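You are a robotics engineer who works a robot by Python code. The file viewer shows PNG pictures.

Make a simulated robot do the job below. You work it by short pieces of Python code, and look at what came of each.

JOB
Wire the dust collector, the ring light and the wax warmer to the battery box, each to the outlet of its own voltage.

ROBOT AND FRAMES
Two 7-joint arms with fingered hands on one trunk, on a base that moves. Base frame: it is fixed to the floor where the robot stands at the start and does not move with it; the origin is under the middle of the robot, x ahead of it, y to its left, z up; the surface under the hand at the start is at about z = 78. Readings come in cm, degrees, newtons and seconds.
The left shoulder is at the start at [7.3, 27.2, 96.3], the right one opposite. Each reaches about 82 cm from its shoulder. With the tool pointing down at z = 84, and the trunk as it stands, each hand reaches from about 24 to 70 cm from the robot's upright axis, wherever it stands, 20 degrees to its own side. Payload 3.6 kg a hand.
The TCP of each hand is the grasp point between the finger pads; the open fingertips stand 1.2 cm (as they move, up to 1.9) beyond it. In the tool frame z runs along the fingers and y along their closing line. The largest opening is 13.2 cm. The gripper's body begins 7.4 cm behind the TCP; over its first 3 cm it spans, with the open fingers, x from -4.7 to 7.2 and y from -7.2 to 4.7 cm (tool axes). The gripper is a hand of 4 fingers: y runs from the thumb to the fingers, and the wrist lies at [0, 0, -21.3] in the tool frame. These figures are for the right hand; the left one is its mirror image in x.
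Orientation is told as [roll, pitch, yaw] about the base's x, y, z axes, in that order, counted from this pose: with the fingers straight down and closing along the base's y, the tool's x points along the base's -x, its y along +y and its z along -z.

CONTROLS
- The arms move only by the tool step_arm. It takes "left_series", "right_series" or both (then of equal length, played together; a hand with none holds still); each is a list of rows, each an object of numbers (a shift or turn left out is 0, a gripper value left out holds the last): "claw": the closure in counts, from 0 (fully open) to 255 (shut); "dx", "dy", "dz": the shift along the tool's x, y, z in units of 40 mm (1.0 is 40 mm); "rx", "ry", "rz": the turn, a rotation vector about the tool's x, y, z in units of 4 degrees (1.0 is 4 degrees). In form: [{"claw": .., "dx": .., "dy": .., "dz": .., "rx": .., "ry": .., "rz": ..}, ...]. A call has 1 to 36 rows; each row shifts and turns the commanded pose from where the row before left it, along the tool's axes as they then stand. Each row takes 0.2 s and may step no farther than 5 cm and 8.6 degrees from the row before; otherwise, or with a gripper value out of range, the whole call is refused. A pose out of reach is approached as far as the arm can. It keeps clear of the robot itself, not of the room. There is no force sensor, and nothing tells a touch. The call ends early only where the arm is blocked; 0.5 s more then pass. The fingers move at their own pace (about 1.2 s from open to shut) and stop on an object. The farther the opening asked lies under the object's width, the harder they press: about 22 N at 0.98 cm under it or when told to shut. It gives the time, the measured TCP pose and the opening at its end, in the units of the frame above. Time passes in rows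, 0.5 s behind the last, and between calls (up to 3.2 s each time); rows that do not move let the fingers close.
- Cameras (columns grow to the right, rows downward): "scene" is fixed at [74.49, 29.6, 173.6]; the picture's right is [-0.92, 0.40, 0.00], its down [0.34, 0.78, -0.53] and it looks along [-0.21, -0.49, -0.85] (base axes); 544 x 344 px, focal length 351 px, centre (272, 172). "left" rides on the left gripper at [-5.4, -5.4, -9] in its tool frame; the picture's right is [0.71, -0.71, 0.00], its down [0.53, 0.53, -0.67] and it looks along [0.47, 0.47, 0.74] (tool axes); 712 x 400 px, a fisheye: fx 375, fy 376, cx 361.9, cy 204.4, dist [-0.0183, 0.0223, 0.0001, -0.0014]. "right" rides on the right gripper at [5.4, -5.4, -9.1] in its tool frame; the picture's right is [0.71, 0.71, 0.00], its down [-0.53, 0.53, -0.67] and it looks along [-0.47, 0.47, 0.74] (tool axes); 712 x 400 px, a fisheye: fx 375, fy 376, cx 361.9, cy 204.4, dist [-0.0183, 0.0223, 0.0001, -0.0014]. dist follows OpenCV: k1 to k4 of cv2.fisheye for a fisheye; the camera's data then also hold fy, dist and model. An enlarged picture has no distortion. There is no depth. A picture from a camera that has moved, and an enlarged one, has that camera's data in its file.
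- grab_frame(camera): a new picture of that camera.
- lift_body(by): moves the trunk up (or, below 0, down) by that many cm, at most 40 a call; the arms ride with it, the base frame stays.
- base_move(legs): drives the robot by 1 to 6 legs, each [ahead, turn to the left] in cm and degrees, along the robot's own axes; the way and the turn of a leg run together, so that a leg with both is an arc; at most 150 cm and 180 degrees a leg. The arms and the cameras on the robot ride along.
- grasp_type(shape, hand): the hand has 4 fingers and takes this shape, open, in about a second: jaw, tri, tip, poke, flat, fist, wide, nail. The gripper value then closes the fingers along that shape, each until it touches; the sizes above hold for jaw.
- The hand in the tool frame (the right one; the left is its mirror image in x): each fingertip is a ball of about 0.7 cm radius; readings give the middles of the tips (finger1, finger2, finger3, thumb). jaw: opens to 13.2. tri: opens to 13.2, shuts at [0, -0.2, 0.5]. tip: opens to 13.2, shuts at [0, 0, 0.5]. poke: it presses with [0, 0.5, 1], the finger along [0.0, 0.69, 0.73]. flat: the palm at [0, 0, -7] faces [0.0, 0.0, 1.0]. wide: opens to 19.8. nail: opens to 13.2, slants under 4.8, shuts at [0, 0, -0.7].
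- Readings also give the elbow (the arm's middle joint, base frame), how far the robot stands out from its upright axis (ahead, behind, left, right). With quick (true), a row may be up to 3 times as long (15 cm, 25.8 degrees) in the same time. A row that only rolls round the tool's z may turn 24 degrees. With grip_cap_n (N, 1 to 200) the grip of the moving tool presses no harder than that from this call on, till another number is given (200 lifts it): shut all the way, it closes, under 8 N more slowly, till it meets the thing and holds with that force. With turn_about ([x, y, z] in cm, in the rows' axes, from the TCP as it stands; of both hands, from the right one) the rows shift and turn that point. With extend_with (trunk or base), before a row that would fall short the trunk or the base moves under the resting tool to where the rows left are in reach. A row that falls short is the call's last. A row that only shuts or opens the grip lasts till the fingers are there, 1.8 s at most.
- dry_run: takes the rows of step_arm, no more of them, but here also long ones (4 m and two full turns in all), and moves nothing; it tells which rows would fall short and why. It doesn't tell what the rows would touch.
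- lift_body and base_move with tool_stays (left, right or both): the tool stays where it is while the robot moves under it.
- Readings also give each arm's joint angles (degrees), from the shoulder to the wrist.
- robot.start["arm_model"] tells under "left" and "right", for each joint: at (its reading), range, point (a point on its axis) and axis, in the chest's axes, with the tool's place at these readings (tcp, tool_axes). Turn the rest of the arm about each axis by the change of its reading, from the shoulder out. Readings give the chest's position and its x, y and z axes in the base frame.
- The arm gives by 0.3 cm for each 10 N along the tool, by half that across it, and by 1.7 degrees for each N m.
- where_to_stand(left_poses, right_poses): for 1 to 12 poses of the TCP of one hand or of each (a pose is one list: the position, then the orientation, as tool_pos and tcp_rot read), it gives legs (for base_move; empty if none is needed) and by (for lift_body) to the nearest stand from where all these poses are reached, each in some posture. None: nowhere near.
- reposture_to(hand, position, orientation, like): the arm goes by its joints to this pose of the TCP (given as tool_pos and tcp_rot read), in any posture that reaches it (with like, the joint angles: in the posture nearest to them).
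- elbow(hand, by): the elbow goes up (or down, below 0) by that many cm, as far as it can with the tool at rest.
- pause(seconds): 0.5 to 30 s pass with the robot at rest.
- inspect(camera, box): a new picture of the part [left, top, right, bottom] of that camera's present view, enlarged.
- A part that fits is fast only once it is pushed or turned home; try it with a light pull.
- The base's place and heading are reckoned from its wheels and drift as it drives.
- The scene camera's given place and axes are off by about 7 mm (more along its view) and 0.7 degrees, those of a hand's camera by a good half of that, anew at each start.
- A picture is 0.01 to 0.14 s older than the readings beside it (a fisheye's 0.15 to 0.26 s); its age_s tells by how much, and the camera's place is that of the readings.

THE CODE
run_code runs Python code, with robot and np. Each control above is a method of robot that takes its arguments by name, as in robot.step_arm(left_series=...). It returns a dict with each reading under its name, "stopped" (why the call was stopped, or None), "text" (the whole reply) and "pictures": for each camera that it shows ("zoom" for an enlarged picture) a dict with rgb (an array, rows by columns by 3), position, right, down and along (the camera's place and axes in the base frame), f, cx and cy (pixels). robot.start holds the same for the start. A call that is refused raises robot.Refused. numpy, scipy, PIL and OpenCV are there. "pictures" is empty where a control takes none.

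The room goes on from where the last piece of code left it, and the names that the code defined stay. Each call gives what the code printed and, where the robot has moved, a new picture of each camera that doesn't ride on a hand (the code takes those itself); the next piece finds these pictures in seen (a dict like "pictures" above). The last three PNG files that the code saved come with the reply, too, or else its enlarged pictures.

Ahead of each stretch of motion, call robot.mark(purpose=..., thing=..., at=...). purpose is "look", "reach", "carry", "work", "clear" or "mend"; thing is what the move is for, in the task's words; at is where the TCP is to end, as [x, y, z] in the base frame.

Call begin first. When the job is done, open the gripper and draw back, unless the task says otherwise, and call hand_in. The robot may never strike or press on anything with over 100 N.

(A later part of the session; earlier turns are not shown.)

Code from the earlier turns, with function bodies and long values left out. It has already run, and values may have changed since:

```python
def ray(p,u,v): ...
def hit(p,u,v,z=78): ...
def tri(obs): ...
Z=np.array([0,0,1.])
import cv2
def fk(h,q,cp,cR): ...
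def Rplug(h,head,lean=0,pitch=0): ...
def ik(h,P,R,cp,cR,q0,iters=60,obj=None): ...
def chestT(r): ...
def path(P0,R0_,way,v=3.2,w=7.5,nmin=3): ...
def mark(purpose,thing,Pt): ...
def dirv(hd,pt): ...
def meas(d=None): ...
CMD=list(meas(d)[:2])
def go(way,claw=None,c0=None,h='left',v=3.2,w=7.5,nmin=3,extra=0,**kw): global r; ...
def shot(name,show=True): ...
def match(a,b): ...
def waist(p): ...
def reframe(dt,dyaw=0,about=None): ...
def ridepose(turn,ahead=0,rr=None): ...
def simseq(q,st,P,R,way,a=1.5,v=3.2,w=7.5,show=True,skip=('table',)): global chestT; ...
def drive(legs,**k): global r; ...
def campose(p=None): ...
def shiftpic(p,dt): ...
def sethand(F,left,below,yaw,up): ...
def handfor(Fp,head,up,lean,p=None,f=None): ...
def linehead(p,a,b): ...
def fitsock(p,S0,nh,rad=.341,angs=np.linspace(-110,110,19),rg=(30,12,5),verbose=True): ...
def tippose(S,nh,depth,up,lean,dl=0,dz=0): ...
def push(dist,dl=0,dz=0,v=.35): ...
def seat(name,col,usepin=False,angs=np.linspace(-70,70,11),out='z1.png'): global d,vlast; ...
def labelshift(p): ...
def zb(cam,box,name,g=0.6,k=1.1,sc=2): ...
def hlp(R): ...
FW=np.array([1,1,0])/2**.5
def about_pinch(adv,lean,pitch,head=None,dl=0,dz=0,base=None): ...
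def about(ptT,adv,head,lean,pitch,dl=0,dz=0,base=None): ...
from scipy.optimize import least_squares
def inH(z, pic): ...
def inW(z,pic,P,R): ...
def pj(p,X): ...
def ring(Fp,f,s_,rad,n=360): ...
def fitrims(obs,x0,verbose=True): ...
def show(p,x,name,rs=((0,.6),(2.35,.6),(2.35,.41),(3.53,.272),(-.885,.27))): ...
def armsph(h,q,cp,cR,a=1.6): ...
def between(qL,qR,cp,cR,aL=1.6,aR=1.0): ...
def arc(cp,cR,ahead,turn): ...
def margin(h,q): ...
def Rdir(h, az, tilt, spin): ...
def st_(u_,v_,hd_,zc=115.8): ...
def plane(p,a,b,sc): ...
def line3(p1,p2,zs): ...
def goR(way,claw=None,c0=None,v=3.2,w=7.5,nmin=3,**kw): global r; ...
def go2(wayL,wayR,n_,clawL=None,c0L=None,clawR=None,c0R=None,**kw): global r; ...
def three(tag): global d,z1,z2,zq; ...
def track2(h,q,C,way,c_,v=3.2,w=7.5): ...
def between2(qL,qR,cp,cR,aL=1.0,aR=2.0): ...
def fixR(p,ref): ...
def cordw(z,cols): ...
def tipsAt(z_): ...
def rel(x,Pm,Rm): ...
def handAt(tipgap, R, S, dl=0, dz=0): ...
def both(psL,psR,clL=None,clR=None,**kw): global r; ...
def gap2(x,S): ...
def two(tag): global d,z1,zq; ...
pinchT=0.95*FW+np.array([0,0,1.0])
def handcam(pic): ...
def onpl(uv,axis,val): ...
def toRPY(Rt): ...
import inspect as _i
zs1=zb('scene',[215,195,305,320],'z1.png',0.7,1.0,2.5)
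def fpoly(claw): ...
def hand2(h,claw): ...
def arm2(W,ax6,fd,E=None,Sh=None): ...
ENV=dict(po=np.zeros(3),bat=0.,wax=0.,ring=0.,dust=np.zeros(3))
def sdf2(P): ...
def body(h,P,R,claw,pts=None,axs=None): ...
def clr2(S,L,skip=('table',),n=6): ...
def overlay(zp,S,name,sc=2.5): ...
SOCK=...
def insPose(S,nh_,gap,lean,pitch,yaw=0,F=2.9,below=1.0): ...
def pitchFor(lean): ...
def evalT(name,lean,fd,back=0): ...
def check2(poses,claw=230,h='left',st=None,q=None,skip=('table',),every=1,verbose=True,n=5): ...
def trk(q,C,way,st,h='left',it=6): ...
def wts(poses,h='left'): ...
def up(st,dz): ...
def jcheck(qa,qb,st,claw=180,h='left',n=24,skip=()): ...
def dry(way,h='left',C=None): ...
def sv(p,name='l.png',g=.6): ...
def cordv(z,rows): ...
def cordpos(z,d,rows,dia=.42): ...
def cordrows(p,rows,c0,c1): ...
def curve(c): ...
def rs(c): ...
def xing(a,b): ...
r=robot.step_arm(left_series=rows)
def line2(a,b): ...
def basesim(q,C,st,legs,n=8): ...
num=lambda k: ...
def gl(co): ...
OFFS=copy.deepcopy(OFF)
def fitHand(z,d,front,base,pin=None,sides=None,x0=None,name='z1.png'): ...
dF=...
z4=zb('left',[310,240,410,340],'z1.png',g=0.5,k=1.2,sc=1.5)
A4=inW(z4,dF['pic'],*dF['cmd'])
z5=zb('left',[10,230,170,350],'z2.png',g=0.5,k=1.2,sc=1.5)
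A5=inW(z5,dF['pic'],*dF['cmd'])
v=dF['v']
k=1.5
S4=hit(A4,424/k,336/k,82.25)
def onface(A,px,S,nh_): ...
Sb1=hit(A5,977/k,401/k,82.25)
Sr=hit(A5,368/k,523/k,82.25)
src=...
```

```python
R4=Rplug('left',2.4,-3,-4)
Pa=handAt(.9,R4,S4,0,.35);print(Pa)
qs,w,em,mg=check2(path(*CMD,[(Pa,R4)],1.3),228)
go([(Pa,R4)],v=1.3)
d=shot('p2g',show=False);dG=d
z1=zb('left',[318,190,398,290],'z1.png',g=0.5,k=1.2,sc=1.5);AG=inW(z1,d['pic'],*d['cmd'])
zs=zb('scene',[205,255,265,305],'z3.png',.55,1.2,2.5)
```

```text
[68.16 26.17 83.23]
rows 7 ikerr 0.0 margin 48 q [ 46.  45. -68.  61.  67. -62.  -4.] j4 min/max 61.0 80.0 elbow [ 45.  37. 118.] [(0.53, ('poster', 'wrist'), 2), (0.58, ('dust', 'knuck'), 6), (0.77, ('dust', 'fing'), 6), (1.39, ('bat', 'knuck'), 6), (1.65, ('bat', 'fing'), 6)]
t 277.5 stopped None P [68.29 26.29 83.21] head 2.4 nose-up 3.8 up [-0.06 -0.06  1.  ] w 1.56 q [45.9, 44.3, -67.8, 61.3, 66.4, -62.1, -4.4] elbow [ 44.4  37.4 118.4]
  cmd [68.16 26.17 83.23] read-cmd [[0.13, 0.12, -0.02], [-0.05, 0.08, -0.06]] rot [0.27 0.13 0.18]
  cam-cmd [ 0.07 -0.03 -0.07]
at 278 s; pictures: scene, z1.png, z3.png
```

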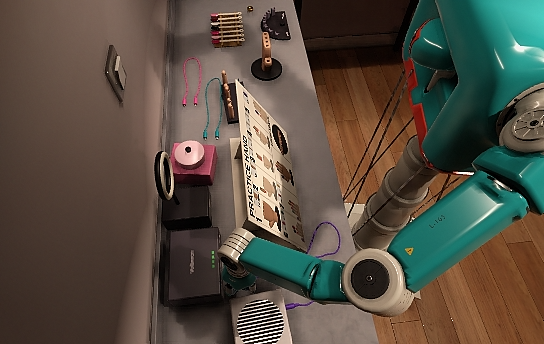

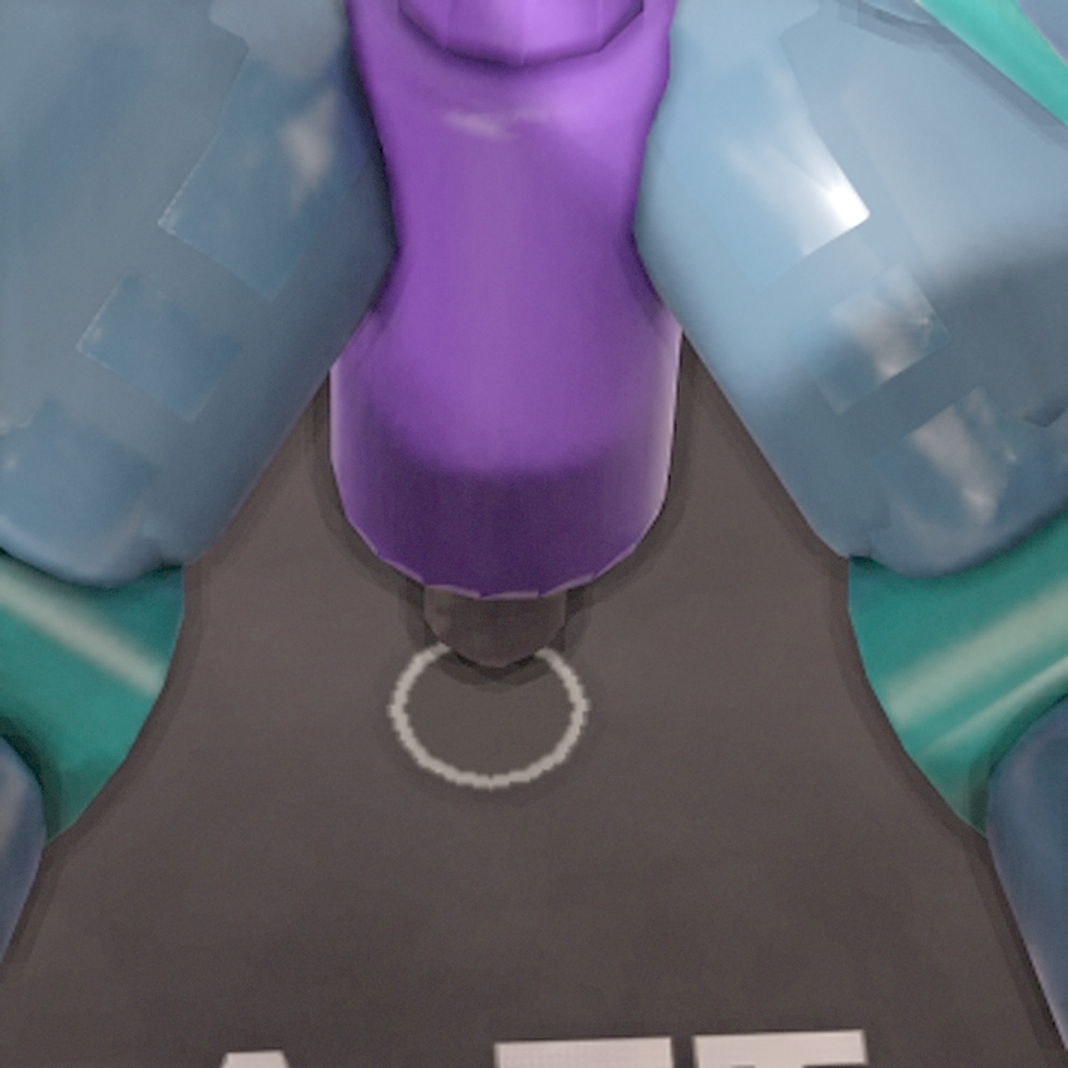

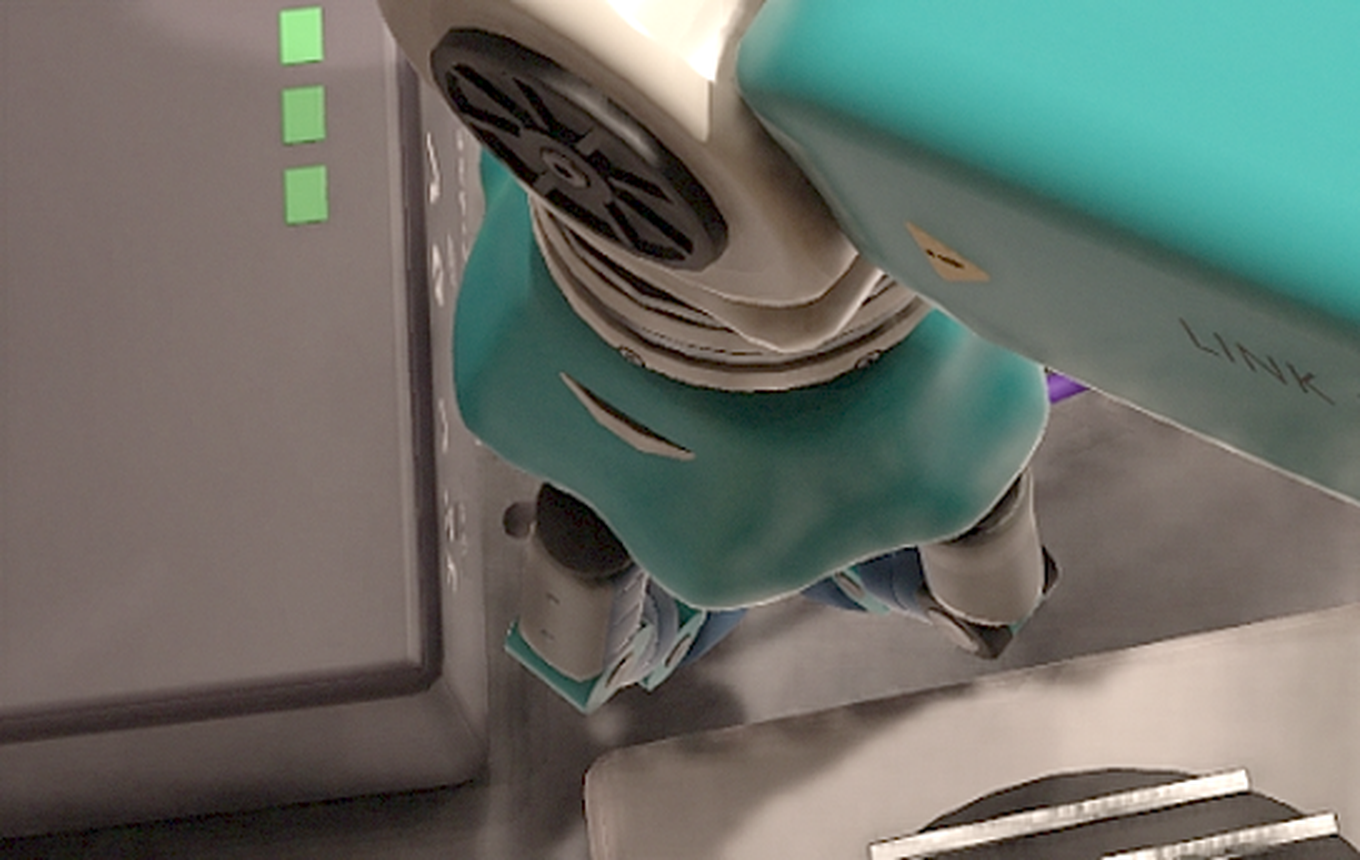

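```python
def picS(p):
    q=dict(p);q['position']=OFFS['M']@np.array(p['position'])+OFFS['t']
    for k__ in('right','down','along'): q[k__]=OFFS['M']@p[k__]
    return q
pz=picS(zs);a_=hit(pz,503/2.5,520/2.5,82.6);b_=hit(pz,463/2.5,530/2.5,82.25);print(a_,b_,a_-b_)
print(tri([(A4,424/k,336/k),(AG,489/k,709/k)]))
def ringfit(A,pts,S0,nh_,rad=None,k=1.5):
    """outer edge of the socket's ring; with rad given the distance is free, else the face plane is kept"""
    n=dirv(nh_,0);lf=np.cross(Z,n)
    def res(p):
        S=S0+lf*p[0]+Z*p[1]+(n*p[2] if rad else 0);C=pj(A,ring(S,n,0,rad or p[2],1440))*k
        return [np.min(np.linalg.norm(C-np.array(q_),axis=1)) for q_ in pts]
    s=least_squares(res,[0.01,0.01,0.01 if rad else .4],diff_step=None,x_scale=.05);p=s.x
    return S0+lf*p[0]+Z*p[1]+(n*p[2] if rad else 0),(rad or p[2]),np.round(s.fun,1)
def ringpts(z,k=1.5,thr=.45,box=None):
    g=cv2.cvtColor(z['rgb'],cv2.COLOR_RGB2GRAY).astype(float);x0,y0,x1,y1=[int(v_/k) for v_ in box];sub=g[y0:y1,x0:x1]
    sat=np.ptp(z['rgb'][y0:y1,x0:x1].astype(float),axis=2)/(z['rgb'][y0:y1,x0:x1].max(2)+1.)
    bg=np.median(sub);m=(sub>bg+thr*(np.percentile(sub[sat<.3],99.5)-bg))&(sat<.3);ys,xs=np.nonzero(m);return np.c_[xs+x0+.5,ys+y0+.5],sub[m]-bg
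def ringfit2(A,z,box,S0,nh_,rad=None):
    """mid line of the bright ring"""
    pts,w=ringpts(z,box=box);n=dirv(nh_,0);lf=np.cross(Z,n);D=np.array([ray(A,*p) for p in pts[::2]])
    def res(p):
        S=S0+lf*p[0]+Z*p[1]+(n*p[2] if rad else 0);X=A['position']+D*(((S-A['position'])@n)/(D@n))[:,None]
        return np.linalg.norm(X-S,axis=1)-(rad or p[2])
    s=least_squares(res,[0,0,0 if rad else .37],loss='soft_l1',f_scale=.02);p=s.x
    return S0+lf*p[0]+Z*p[1]+(n*p[2] if rad else 0),(rad or p[2]),round(float(np.std(s.fun)),3),len(D)
print(ringfit2(A4,z4,(340,260,510,410),S4,0));print(ringfit2(AG,z1,(375,640,600,800),S4,0))
x,(ph,fh),_=fitHand(z1,dG,[(345,512),(378,558),(425,585),(485,600),(545,595),(600,578),(635,547),(665,500)],[(400,8),(440,50),(480,60),(523,66),(565,60),(603,48),(643,12)],sides=[(331,400),(331,450),(680,370),(672,460)],name='z2.png')
```

```text
[72.18 26.48 82.6 ] [72.82 26.47 82.25] [-0.64  0.01  0.35]
(array([74.31, 26.35, 81.42]), [0.0, 0.0])
(array([73.06, 26.26, 82.25]), np.float64(0.3589145227089801), 0.017, 745)
(array([73.06, 26.28, 82.32]), np.float64(0.356355860187527), 0.015, 967)
[71.06 26.25 82.73  0.13  1.28] [3. 1. 0. 1. 1. 1. 3. 1. 1. 4. 1. 0. 2. 0. 0. 0. 1. 1. 1.]
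in hand F 2.85 left -0.08 below 0.70 yaw -2.2 up -2.6
at 278 s; pictures: z2.png
```

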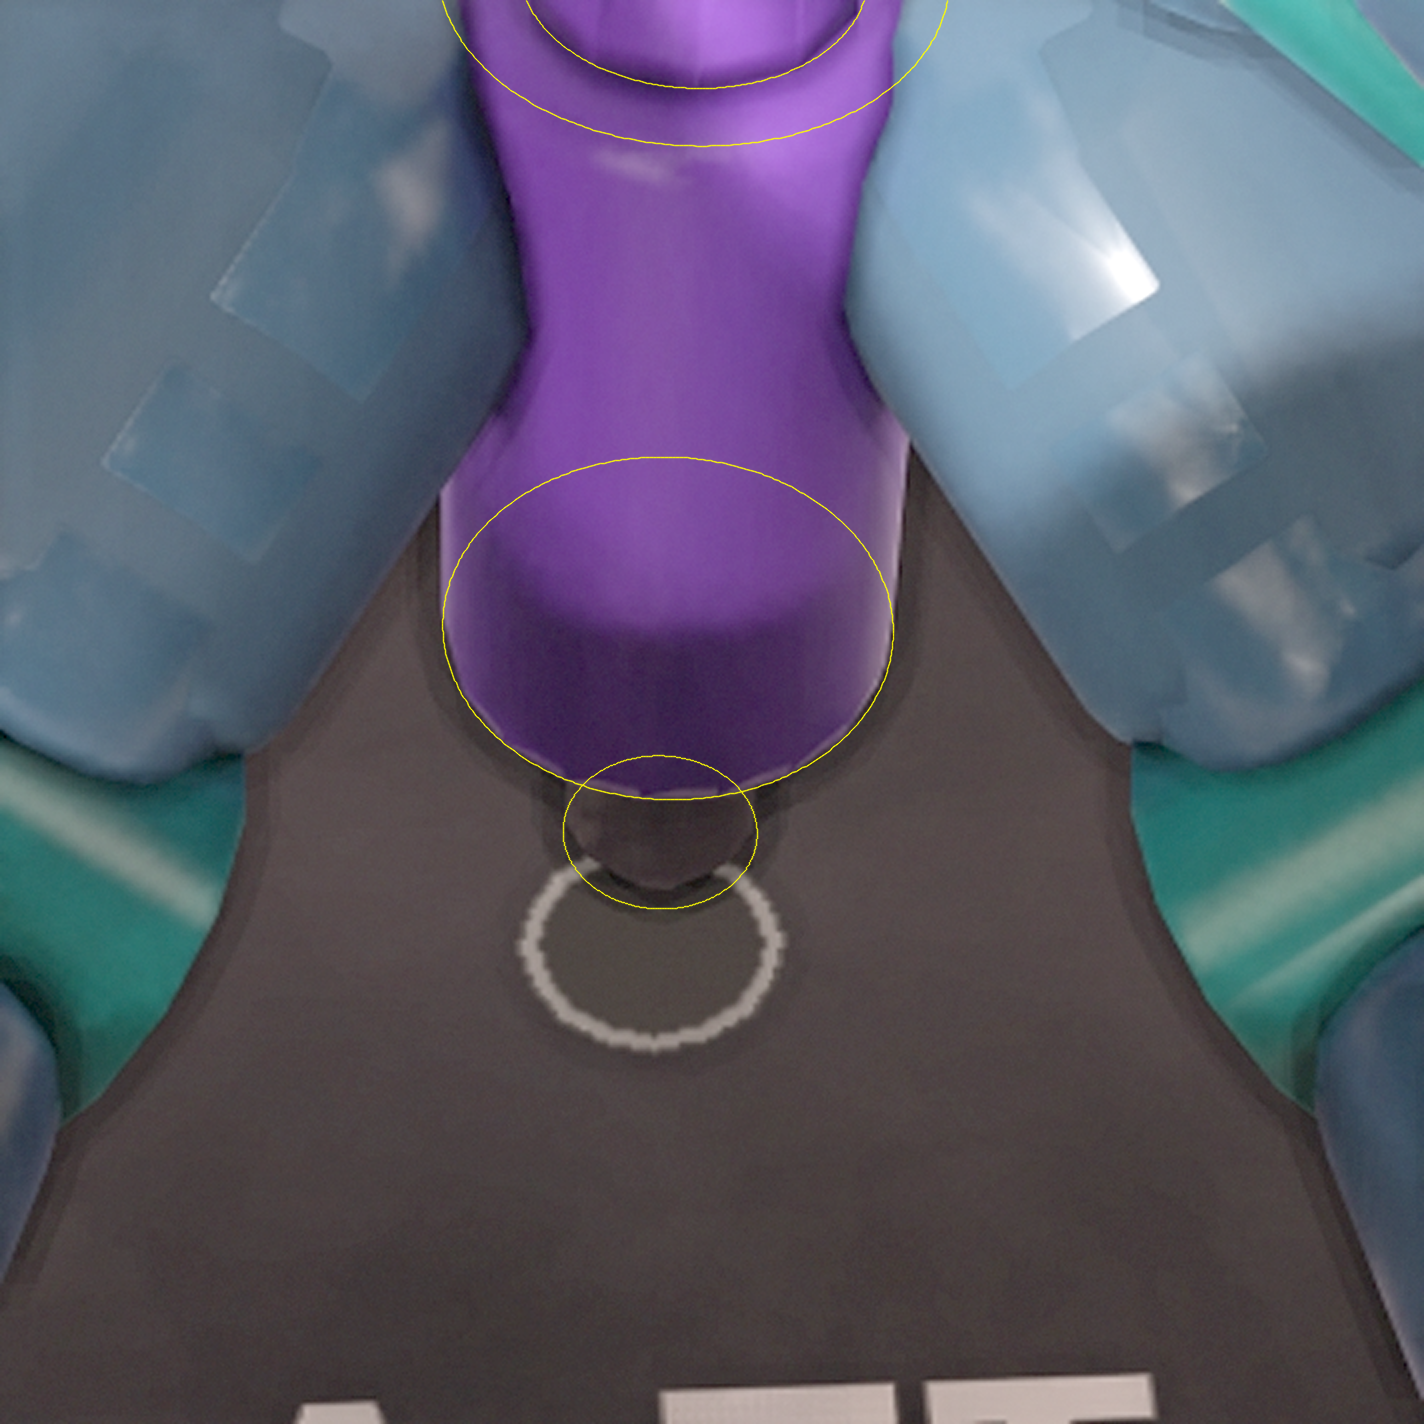

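```python
nh=0.;n_=dirv(nh,0)
mark('work','purple plug',CMD[0]+2.0*n_)
P0=CMD[0].copy()
go([(P0+.9*n_+[0,-.02,-.05],R4)],v=.25)
def look2(tag,sbox=None,lbox=(318,190,398,290)):
    global d,z1,zs
    d=shot(tag,show=False);z1=zb('left',list(lbox),'z1.png',g=0.5,k=1.2,sc=1.5);d['z']=z1;d['A']=inW(z1,d['pic'],*d['cmd'])
    if sbox: zs=zb('scene',list(sbox),'z3.png',.55,1.2,2)
    print(r['left_fingertips'])
look2('p2h',(205,255,265,305))
```

```text
t 279.0 stopped None P [69.02 26.35 82.81] head 2.4 nose-up 3.6 up [-0.06 -0.05  1.  ] w 1.56 q [46.6, 42.8, -67.2, 57.6, 67.6, -61.8, -7.0] elbow [ 45.   36.7 117.9]
  cmd [69.06 26.15 83.18] read-cmd [[-0.04, 0.2, -0.37], [-0.08, 0.06, -0.06]] rot [-0.22  0.26  0.23]
  cam-cmd [-0.05 -0.01 -0.11]
[[-0.95, -0.01, 0.29], [0.06, 1.4, 0.48], [1.35, 0.01, 0.46], [0.01, -1.0, 0.28]]
at 279 s; pictures: scene, z1.png, z3.png
```

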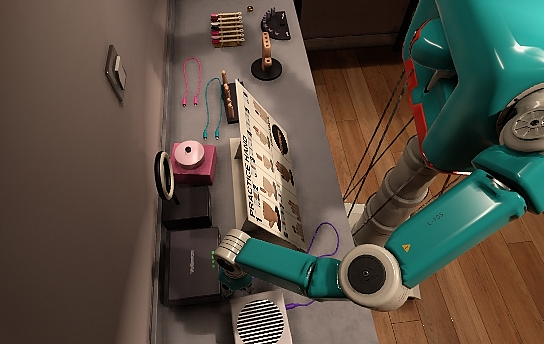

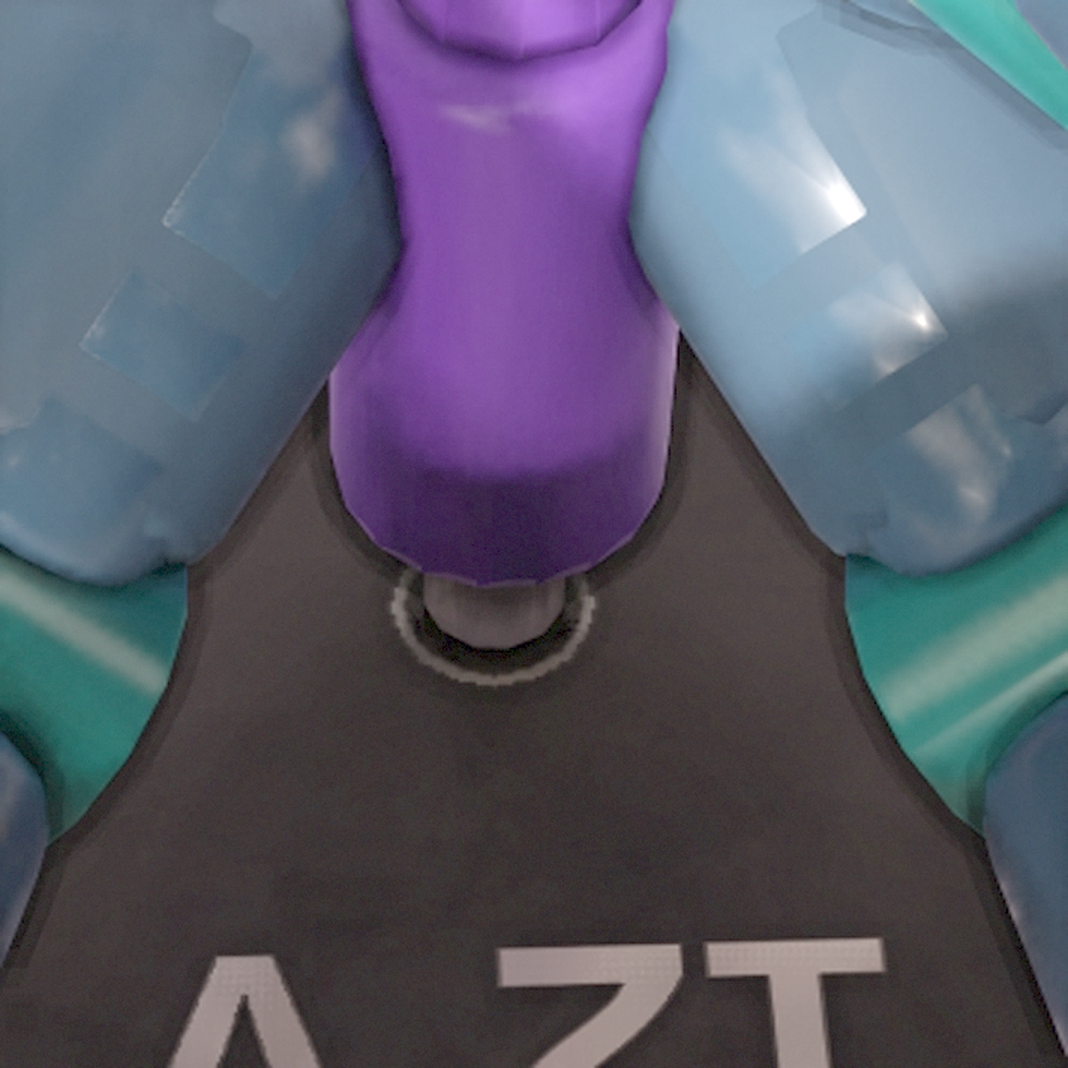

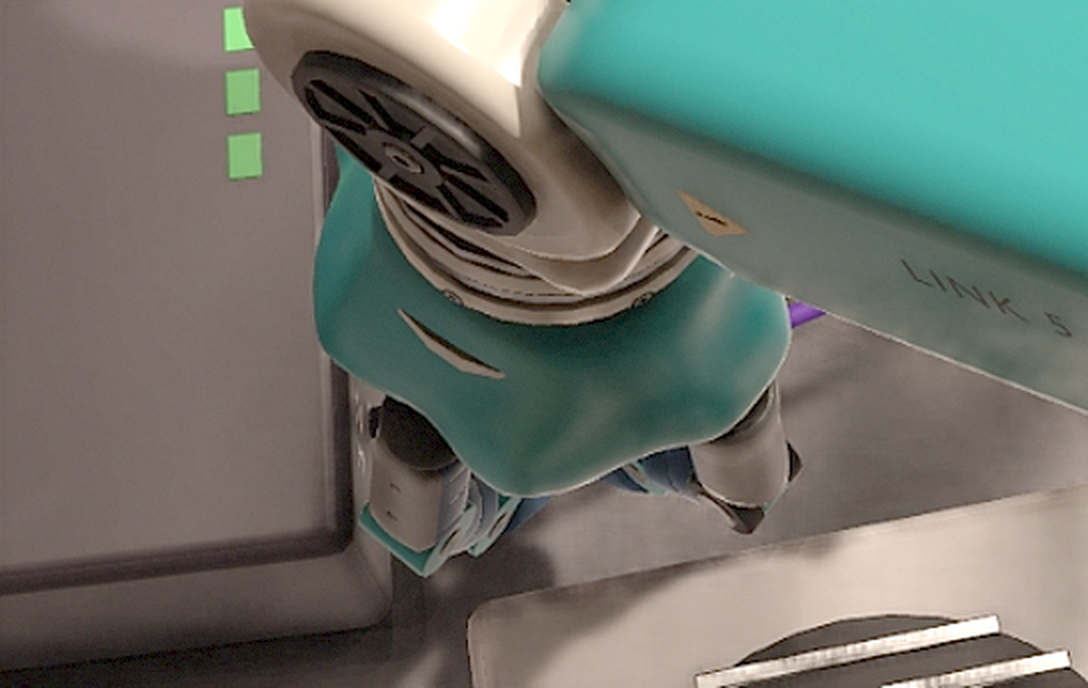

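```python
wA=about(pinchT,0.55,2.4,-3,-8,dz=0.05)
check2([wA],228)
go([wA],v=0.14,w=1.5)
look2('p2i',(205,255,265,305))
```

```text
rows 1 ikerr 0.0 margin 56 q [ 46.  44. -68.  61.  64. -59.  -3.] j4 min/max 61.0 61.0 elbow [ 44.  37. 118.] [(0.49, ('dust', 'knuck'), 0), (0.54, ('bat', 'knuck'), 0), (0.64, ('bat', 'fing'), 0), (0.74, ('dust', 'fing'), 0), (1.79, ('poster', 'wrist'), 0)]
t 280.2 stopped None P [69.21 26.15 82.96] head 1.9 nose-up 7.3 up [-0.13 -0.05  0.99] w 1.55 q [45.4, 44.3, -67.7, 61.4, 63.9, -58.9, -3.4] elbow [ 44.6  37.7 118.1]
  cmd [69.55 26.16 83.16] read-cmd [[-0.34, -0.0, -0.2], [-0.44, 0.1, -0.19]] rot [-0.35  0.62 -0.06]
  cam-cmd [-0.25  0.01 -0.15]
[[-0.95, -0.01, 0.29], [0.06, 1.4, 0.48], [1.35, 0.01, 0.46], [0.01, -1.0, 0.28]]
at 280 s; pictures: scene, z1.png, z3.png
```

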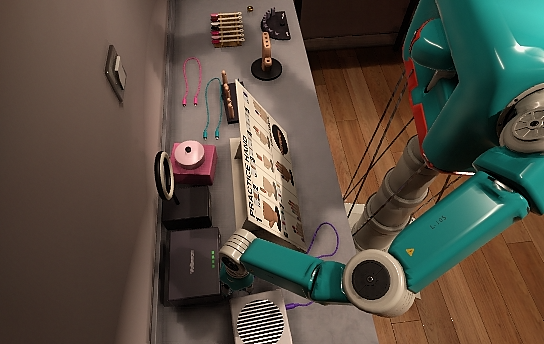

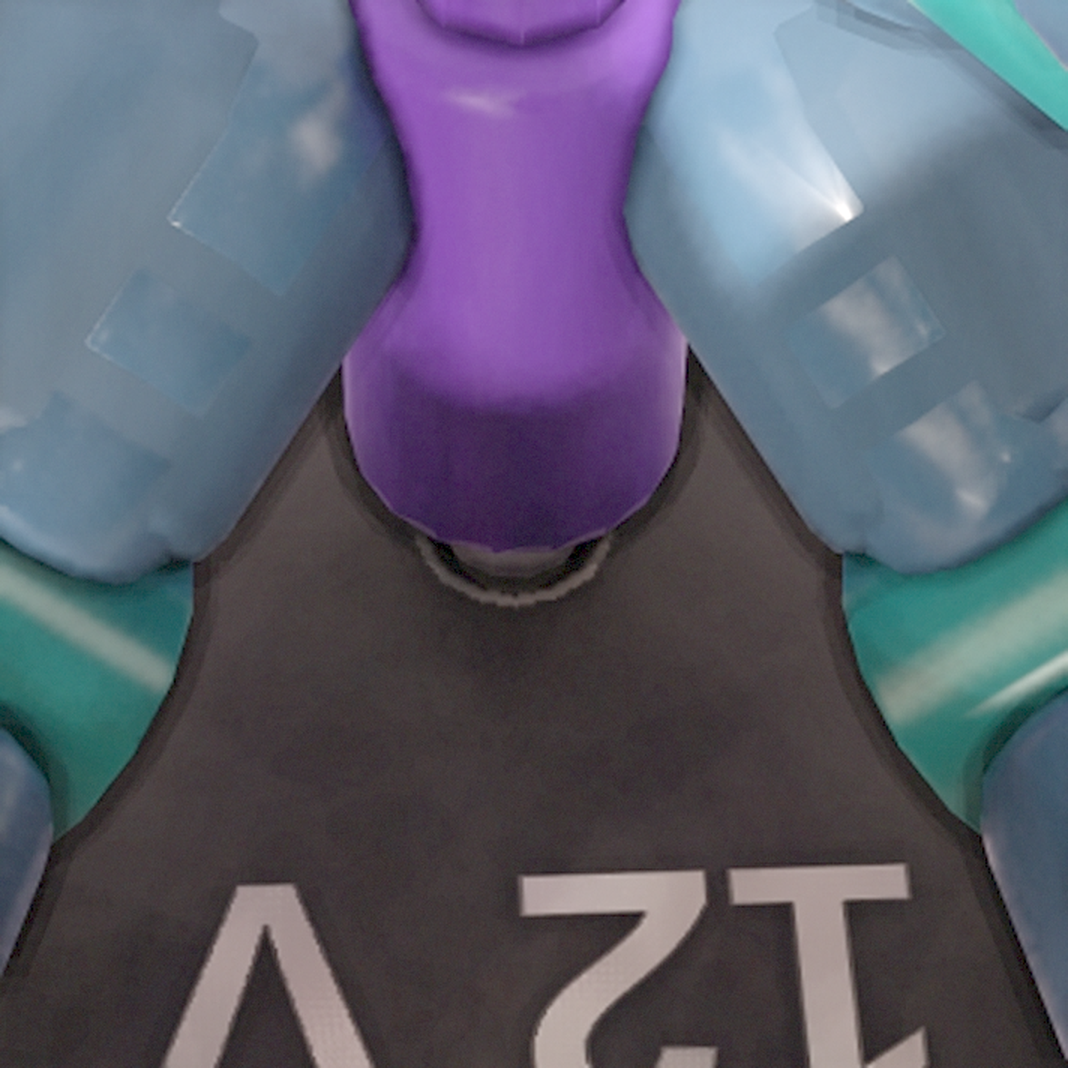

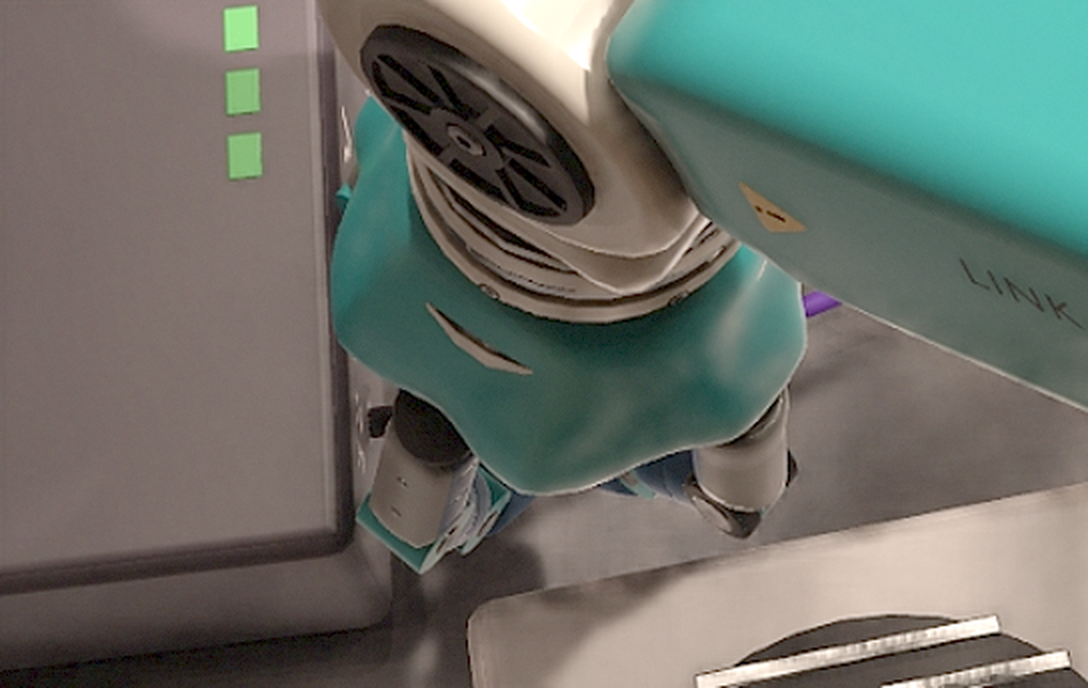

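```python
Pm,Rm,_=meas(d);dd=dict(d);dd['cmd']=(Pm,Rm)
x,_,A=fitHand(z1,dd,[(358,470),(388,512),(437,541),(495,552),(555,548),(612,531),(650,498),(678,450)],[(420,8),(442,30),(480,40),(521,46),(562,39),(598,28),(622,8)],sides=[(344,380),(346,410),(687,360),(683,420)],name='z2.png')
Sf,rad,sd,nn=ringfit2(A,z1,(410,535,620,615),S4,0);print(Sf,rad,sd,nn)
print(gap2(x,Sf))
```

```text
[72.07 26.3  82.48  1.21  1.73] [ 1.  2.  2.  1.  2.  1.  1.  0.  3.  3.  0.  1.  1.  1.  2.  0. -1.  1.
  1.]
in hand F 2.77 left -0.03 below 0.87 yaw -1.0 up -5.6
[73.06 26.34 82.2 ] 0.3808629889457795 0.072 386
tip: before face 0.11 left -0.02 up 0.31 | yaw 1.2 pitch(+2) 3.7
(np.float64(0.10500485525129477), np.float64(-0.019629755610289124), np.float64(0.30561194724356255))
at 280 s; pictures: z2.png
```

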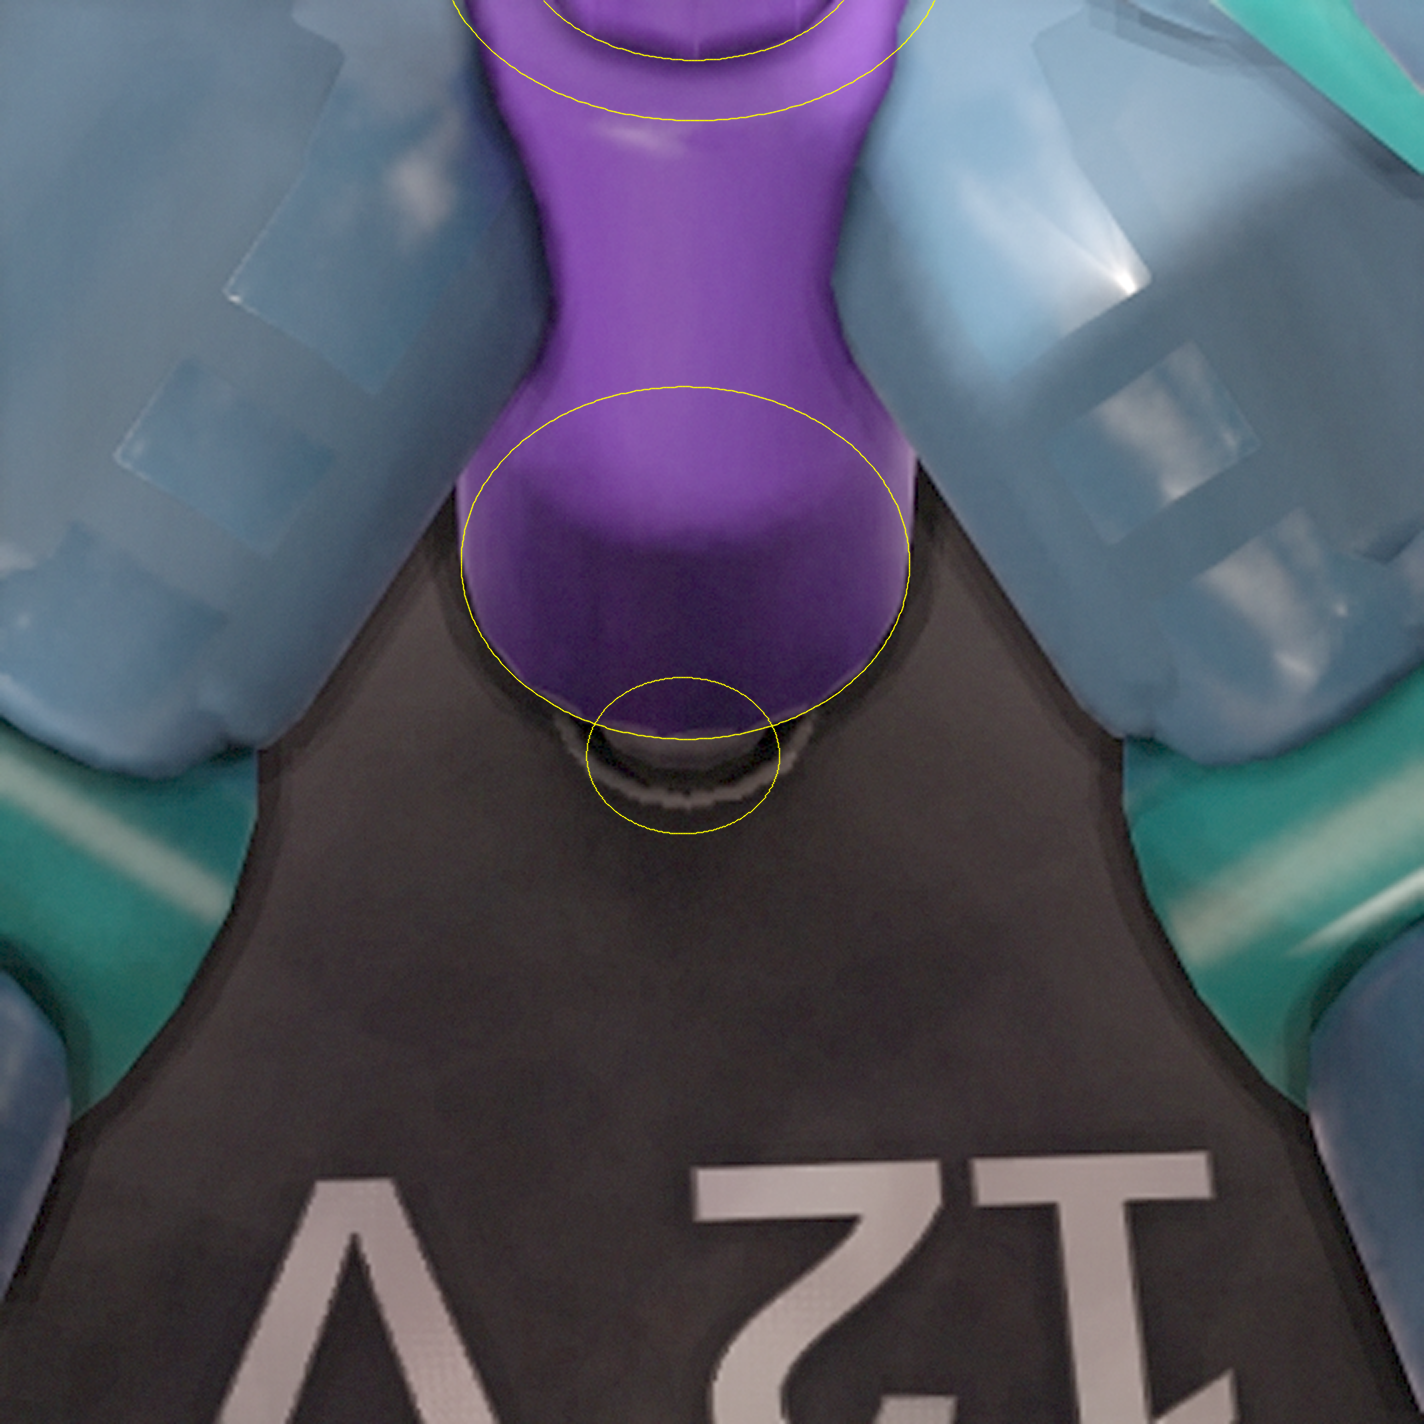

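```python
wA=about(pinchT,0.6,2.0,-3,-11,dz=0.1)
check2([(wA[0]-[.4,0,.15],wA[1])],228)
go([wA],v=0.14,w=1.5)
look2('p2j',(160,215,250,315))
```

```text
rows 1 ikerr 0.0 margin 59 q [ 45.  45. -68.  64.  60. -56.  -0.] j4 min/max 64.0 64.0 elbow [ 44.  38. 118.] [(0.41, ('dust', 'knuck'), 0), (0.59, ('bat', 'knuck'), 0), (0.63, ('dust', 'fing'), 0), (0.67, ('bat', 'fing'), 0), (1.23, ('poster', 'wrist'), 0)]
t 281.8 stopped None P [69.66 26.26 82.83] head 1.6 nose-up 10.2 up [-0.17 -0.06  0.98] w 1.55 q [44.7, 44.9, -67.9, 63.0, 60.9, -56.6, -1.3] elbow [ 44.2  38.2 118. ]
  cmd [70.11 26.16 83.2 ] read-cmd [[-0.44, 0.1, -0.37], [-0.6, 0.25, -0.14]] rot [-0.17  0.77  0.13]
  cam-cmd [-0.51  0.09 -0.38]
[[-0.95, -0.01, 0.29], [0.06, 1.4, 0.48], [1.31, -0.05, 0.51], [0.01, -1.0, 0.28]]
at 282 s; pictures: scene, z1.png, z3.png
```

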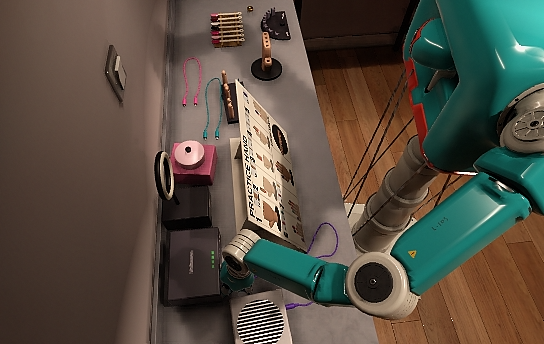

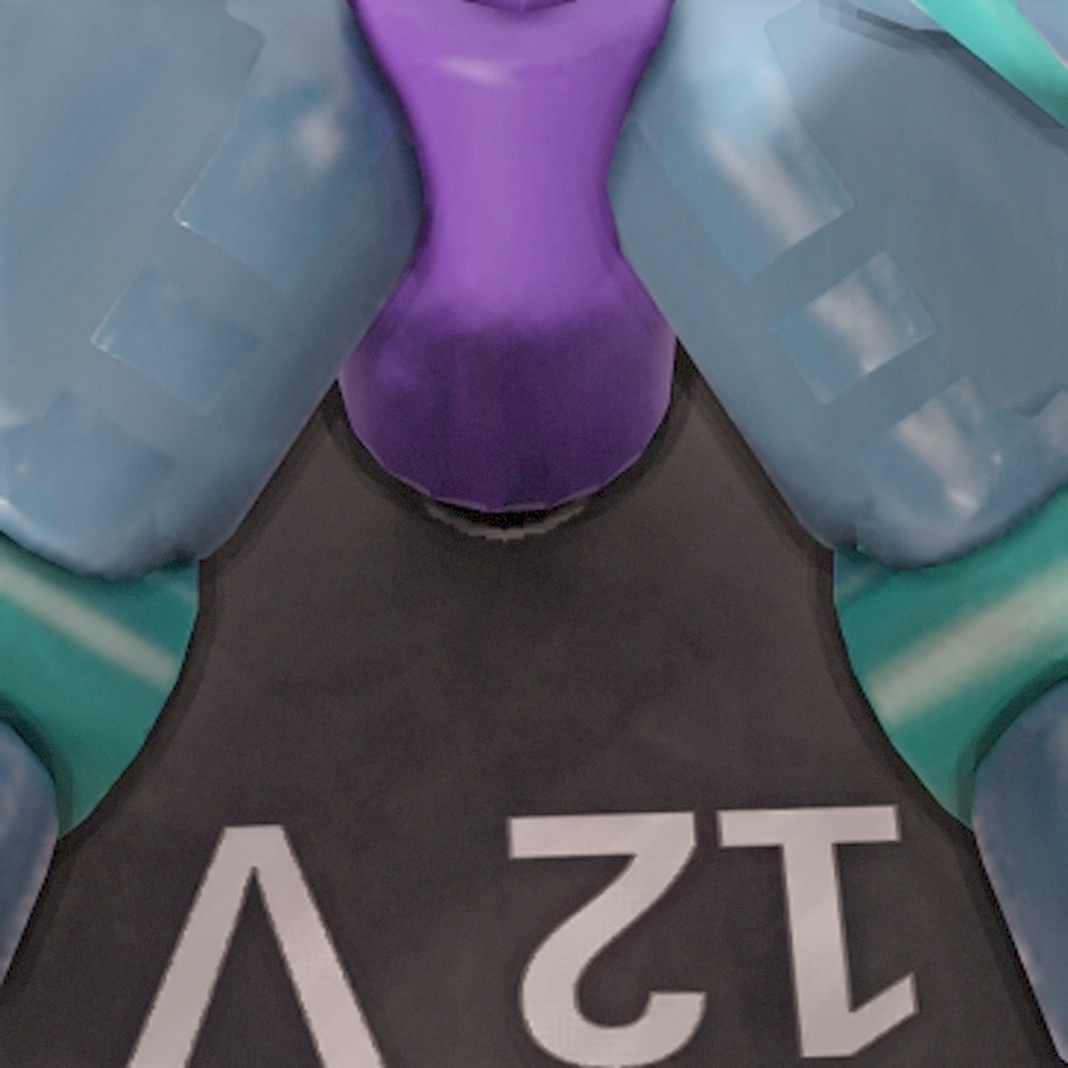

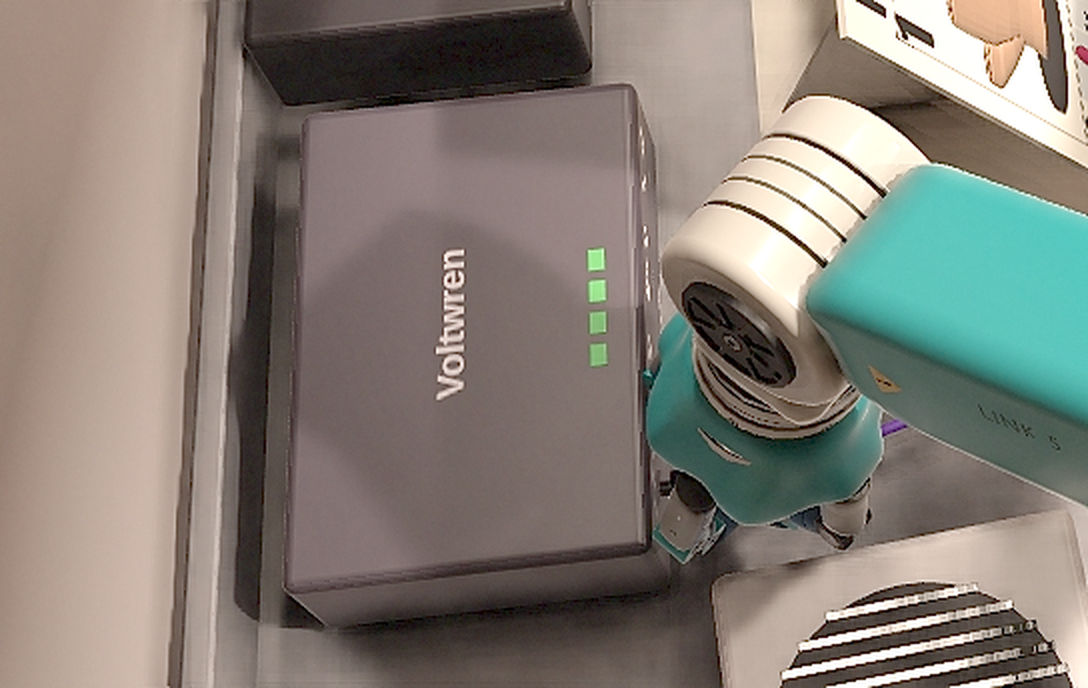

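```python
dJ=d;Pm,Rm,_=meas(d);dd=dict(d);dd['cmd']=(Pm,Rm);print(Pm,hlp(Rm))
z2=zb('left',[318,150,398,250],'z1.png',g=0.5,k=1.2,sc=1.5)
A=inW(z1,d['pic'],Pm,Rm)
print('label now',onface(A,(510/k,817/k),S4,0).round(2),onface(A,(895/k,805/k),S4,0).round(2),'ring top',onface(A,(505/k,542/k),S4,0).round(2))
print('label before',onface(A4,(438/k,581/k),S4,0).round(2),onface(A4,(698/k,559/k),S4,0).round(2))
zs2=zb('scene',[160,215,250,315],'z3.png',.55,1.2,2);pz=picS(zs2)
for p_ in((286,590),(650,552),(632,84),(303,115)): print(hit(pz,p_[0]/2,p_[1]/2,85.5).round(2))
pz0=picS(zs1)
for p_ in((48,718),(412,685),(392,220),(62,255)): print(hit(pz0,p_[0]/2.5,p_[1]/2.5,85.5).round(2))
```

```text
[69.59 26.31 82.91] [  2.1   -2.85 -10.23]
label now [73.06 26.35 83.82] [73.06 27.7  83.83] ring top [73.06 26.38 82.7 ]
label before [73.06 26.19 83.78] [73.06 27.59 83.77]
[85.83 29.46 85.5 ]
[73.02 29.54 85.5 ]
[73.18 11.54 85.5 ]
[86.04 11.46 85.5 ]
[85.69 29.15 85.5 ]
[72.85 29.4  85.5 ]
[73.08 11.48 85.5 ]
[85.98 11.57 85.5 ]
at 282 s; pictures: z1.png, z3.png
```

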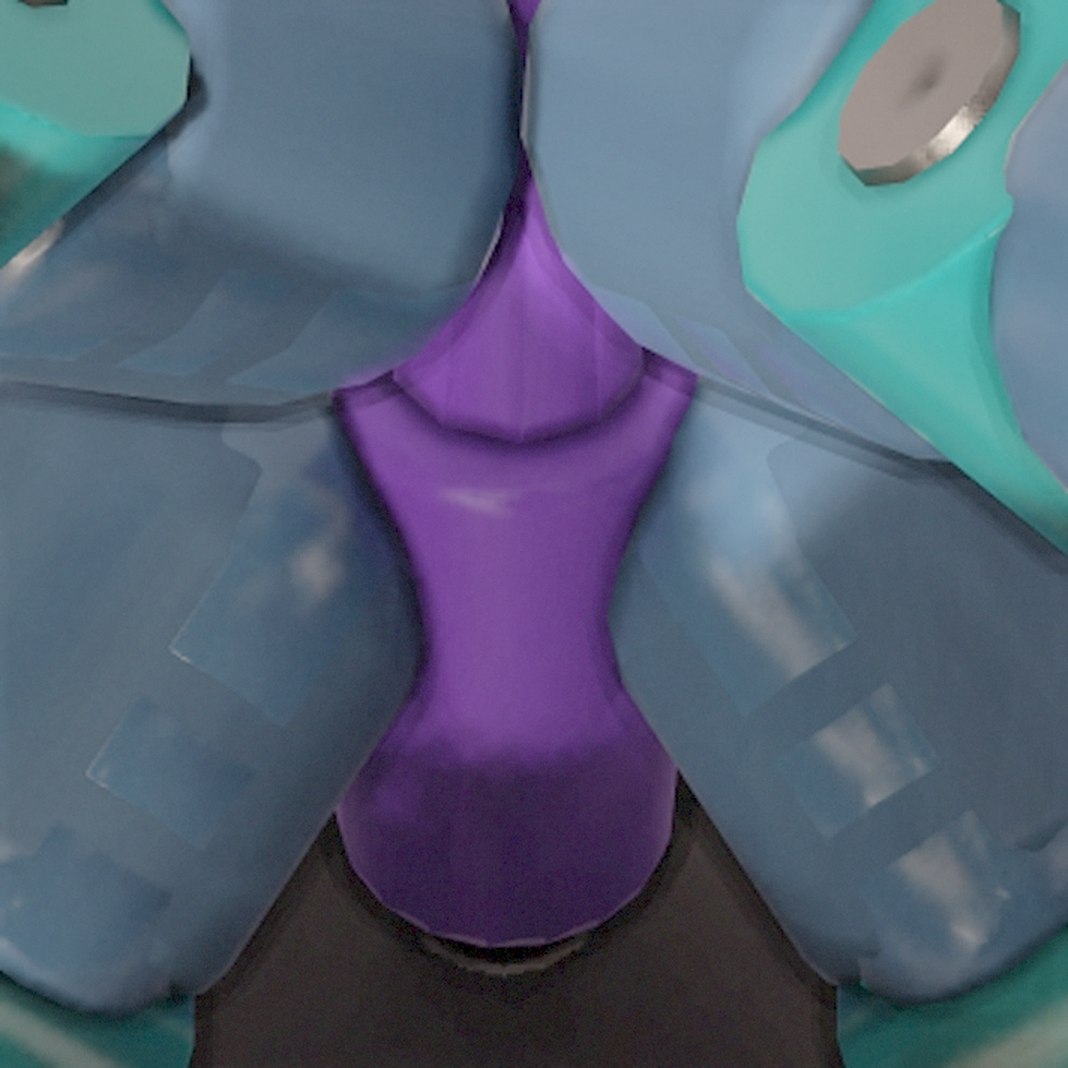

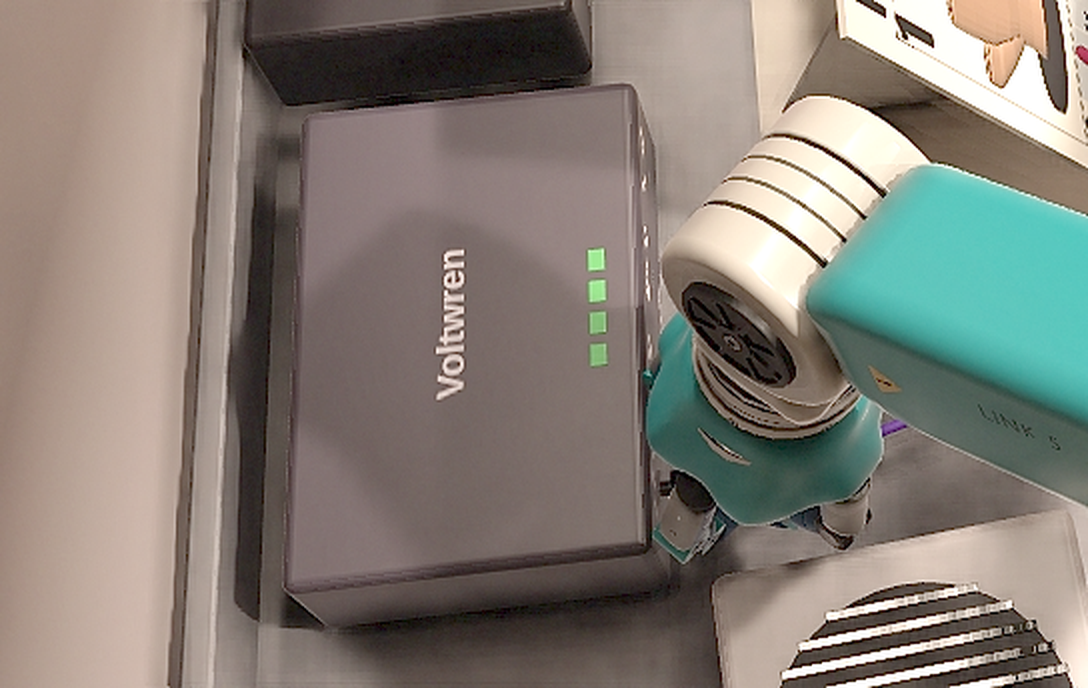

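```python
x,_,A2=fitHand(z2,dd,[(352,865),(385,906),(432,935),(490,946),(545,944),(603,922),(640,892),(668,838)],[(396,376),(440,424),(480,436),(521,442),(560,435),(597,422),(638,376)],sides=[(339,822),(675,790)],name='z2.png')
cam=A2['position'];Sc=onface(A,(505/k,542/k),S4+[.1,0,0],0)-[0,0,.39];print('socket',Sc)
# slide the plug along the camera's ray till its axis meets the socket's centre
for sc_ in(1.0,1.01,1.02,1.03,1.04):
    Fp=cam+(x[:3]-cam)*sc_;g_=Sc[0]-Fp[0];print(sc_,'gap',round(g_,2),'axis height at the face',round(Fp[2]+g_*np.tan(np.radians(x[4]))-Sc[2],2),'in hand',(((Fp-Pm)@Rm)@FW).round(2),((Fp-Pm)@Rm)[2].round(2))
```

```text
[72.71 26.4  82.23  0.33  4.78] [1. 0. 2. 0. 1. 1. 1. 0. 3. 1. 1. 1. 1. 0. 2. 1. 2.]
in hand F 2.95 left -0.06 below 1.22 yaw -1.5 up -5.4
socket [73.16 26.39 82.25]
1.0 gap 0.45 axis height at the face 0.02 in hand 2.95 1.22
1.01 gap 0.33 axis height at the face -0.07 in hand 3.05 1.32
1.02 gap 0.21 axis height at the face -0.16 in hand 3.16 1.42
1.03 gap 0.09 axis height at the face -0.25 in hand 3.26 1.52
1.04 gap -0.03 axis height at the face -0.35 in hand 3.36 1.63
at 282 s; pictures: z2.png
```

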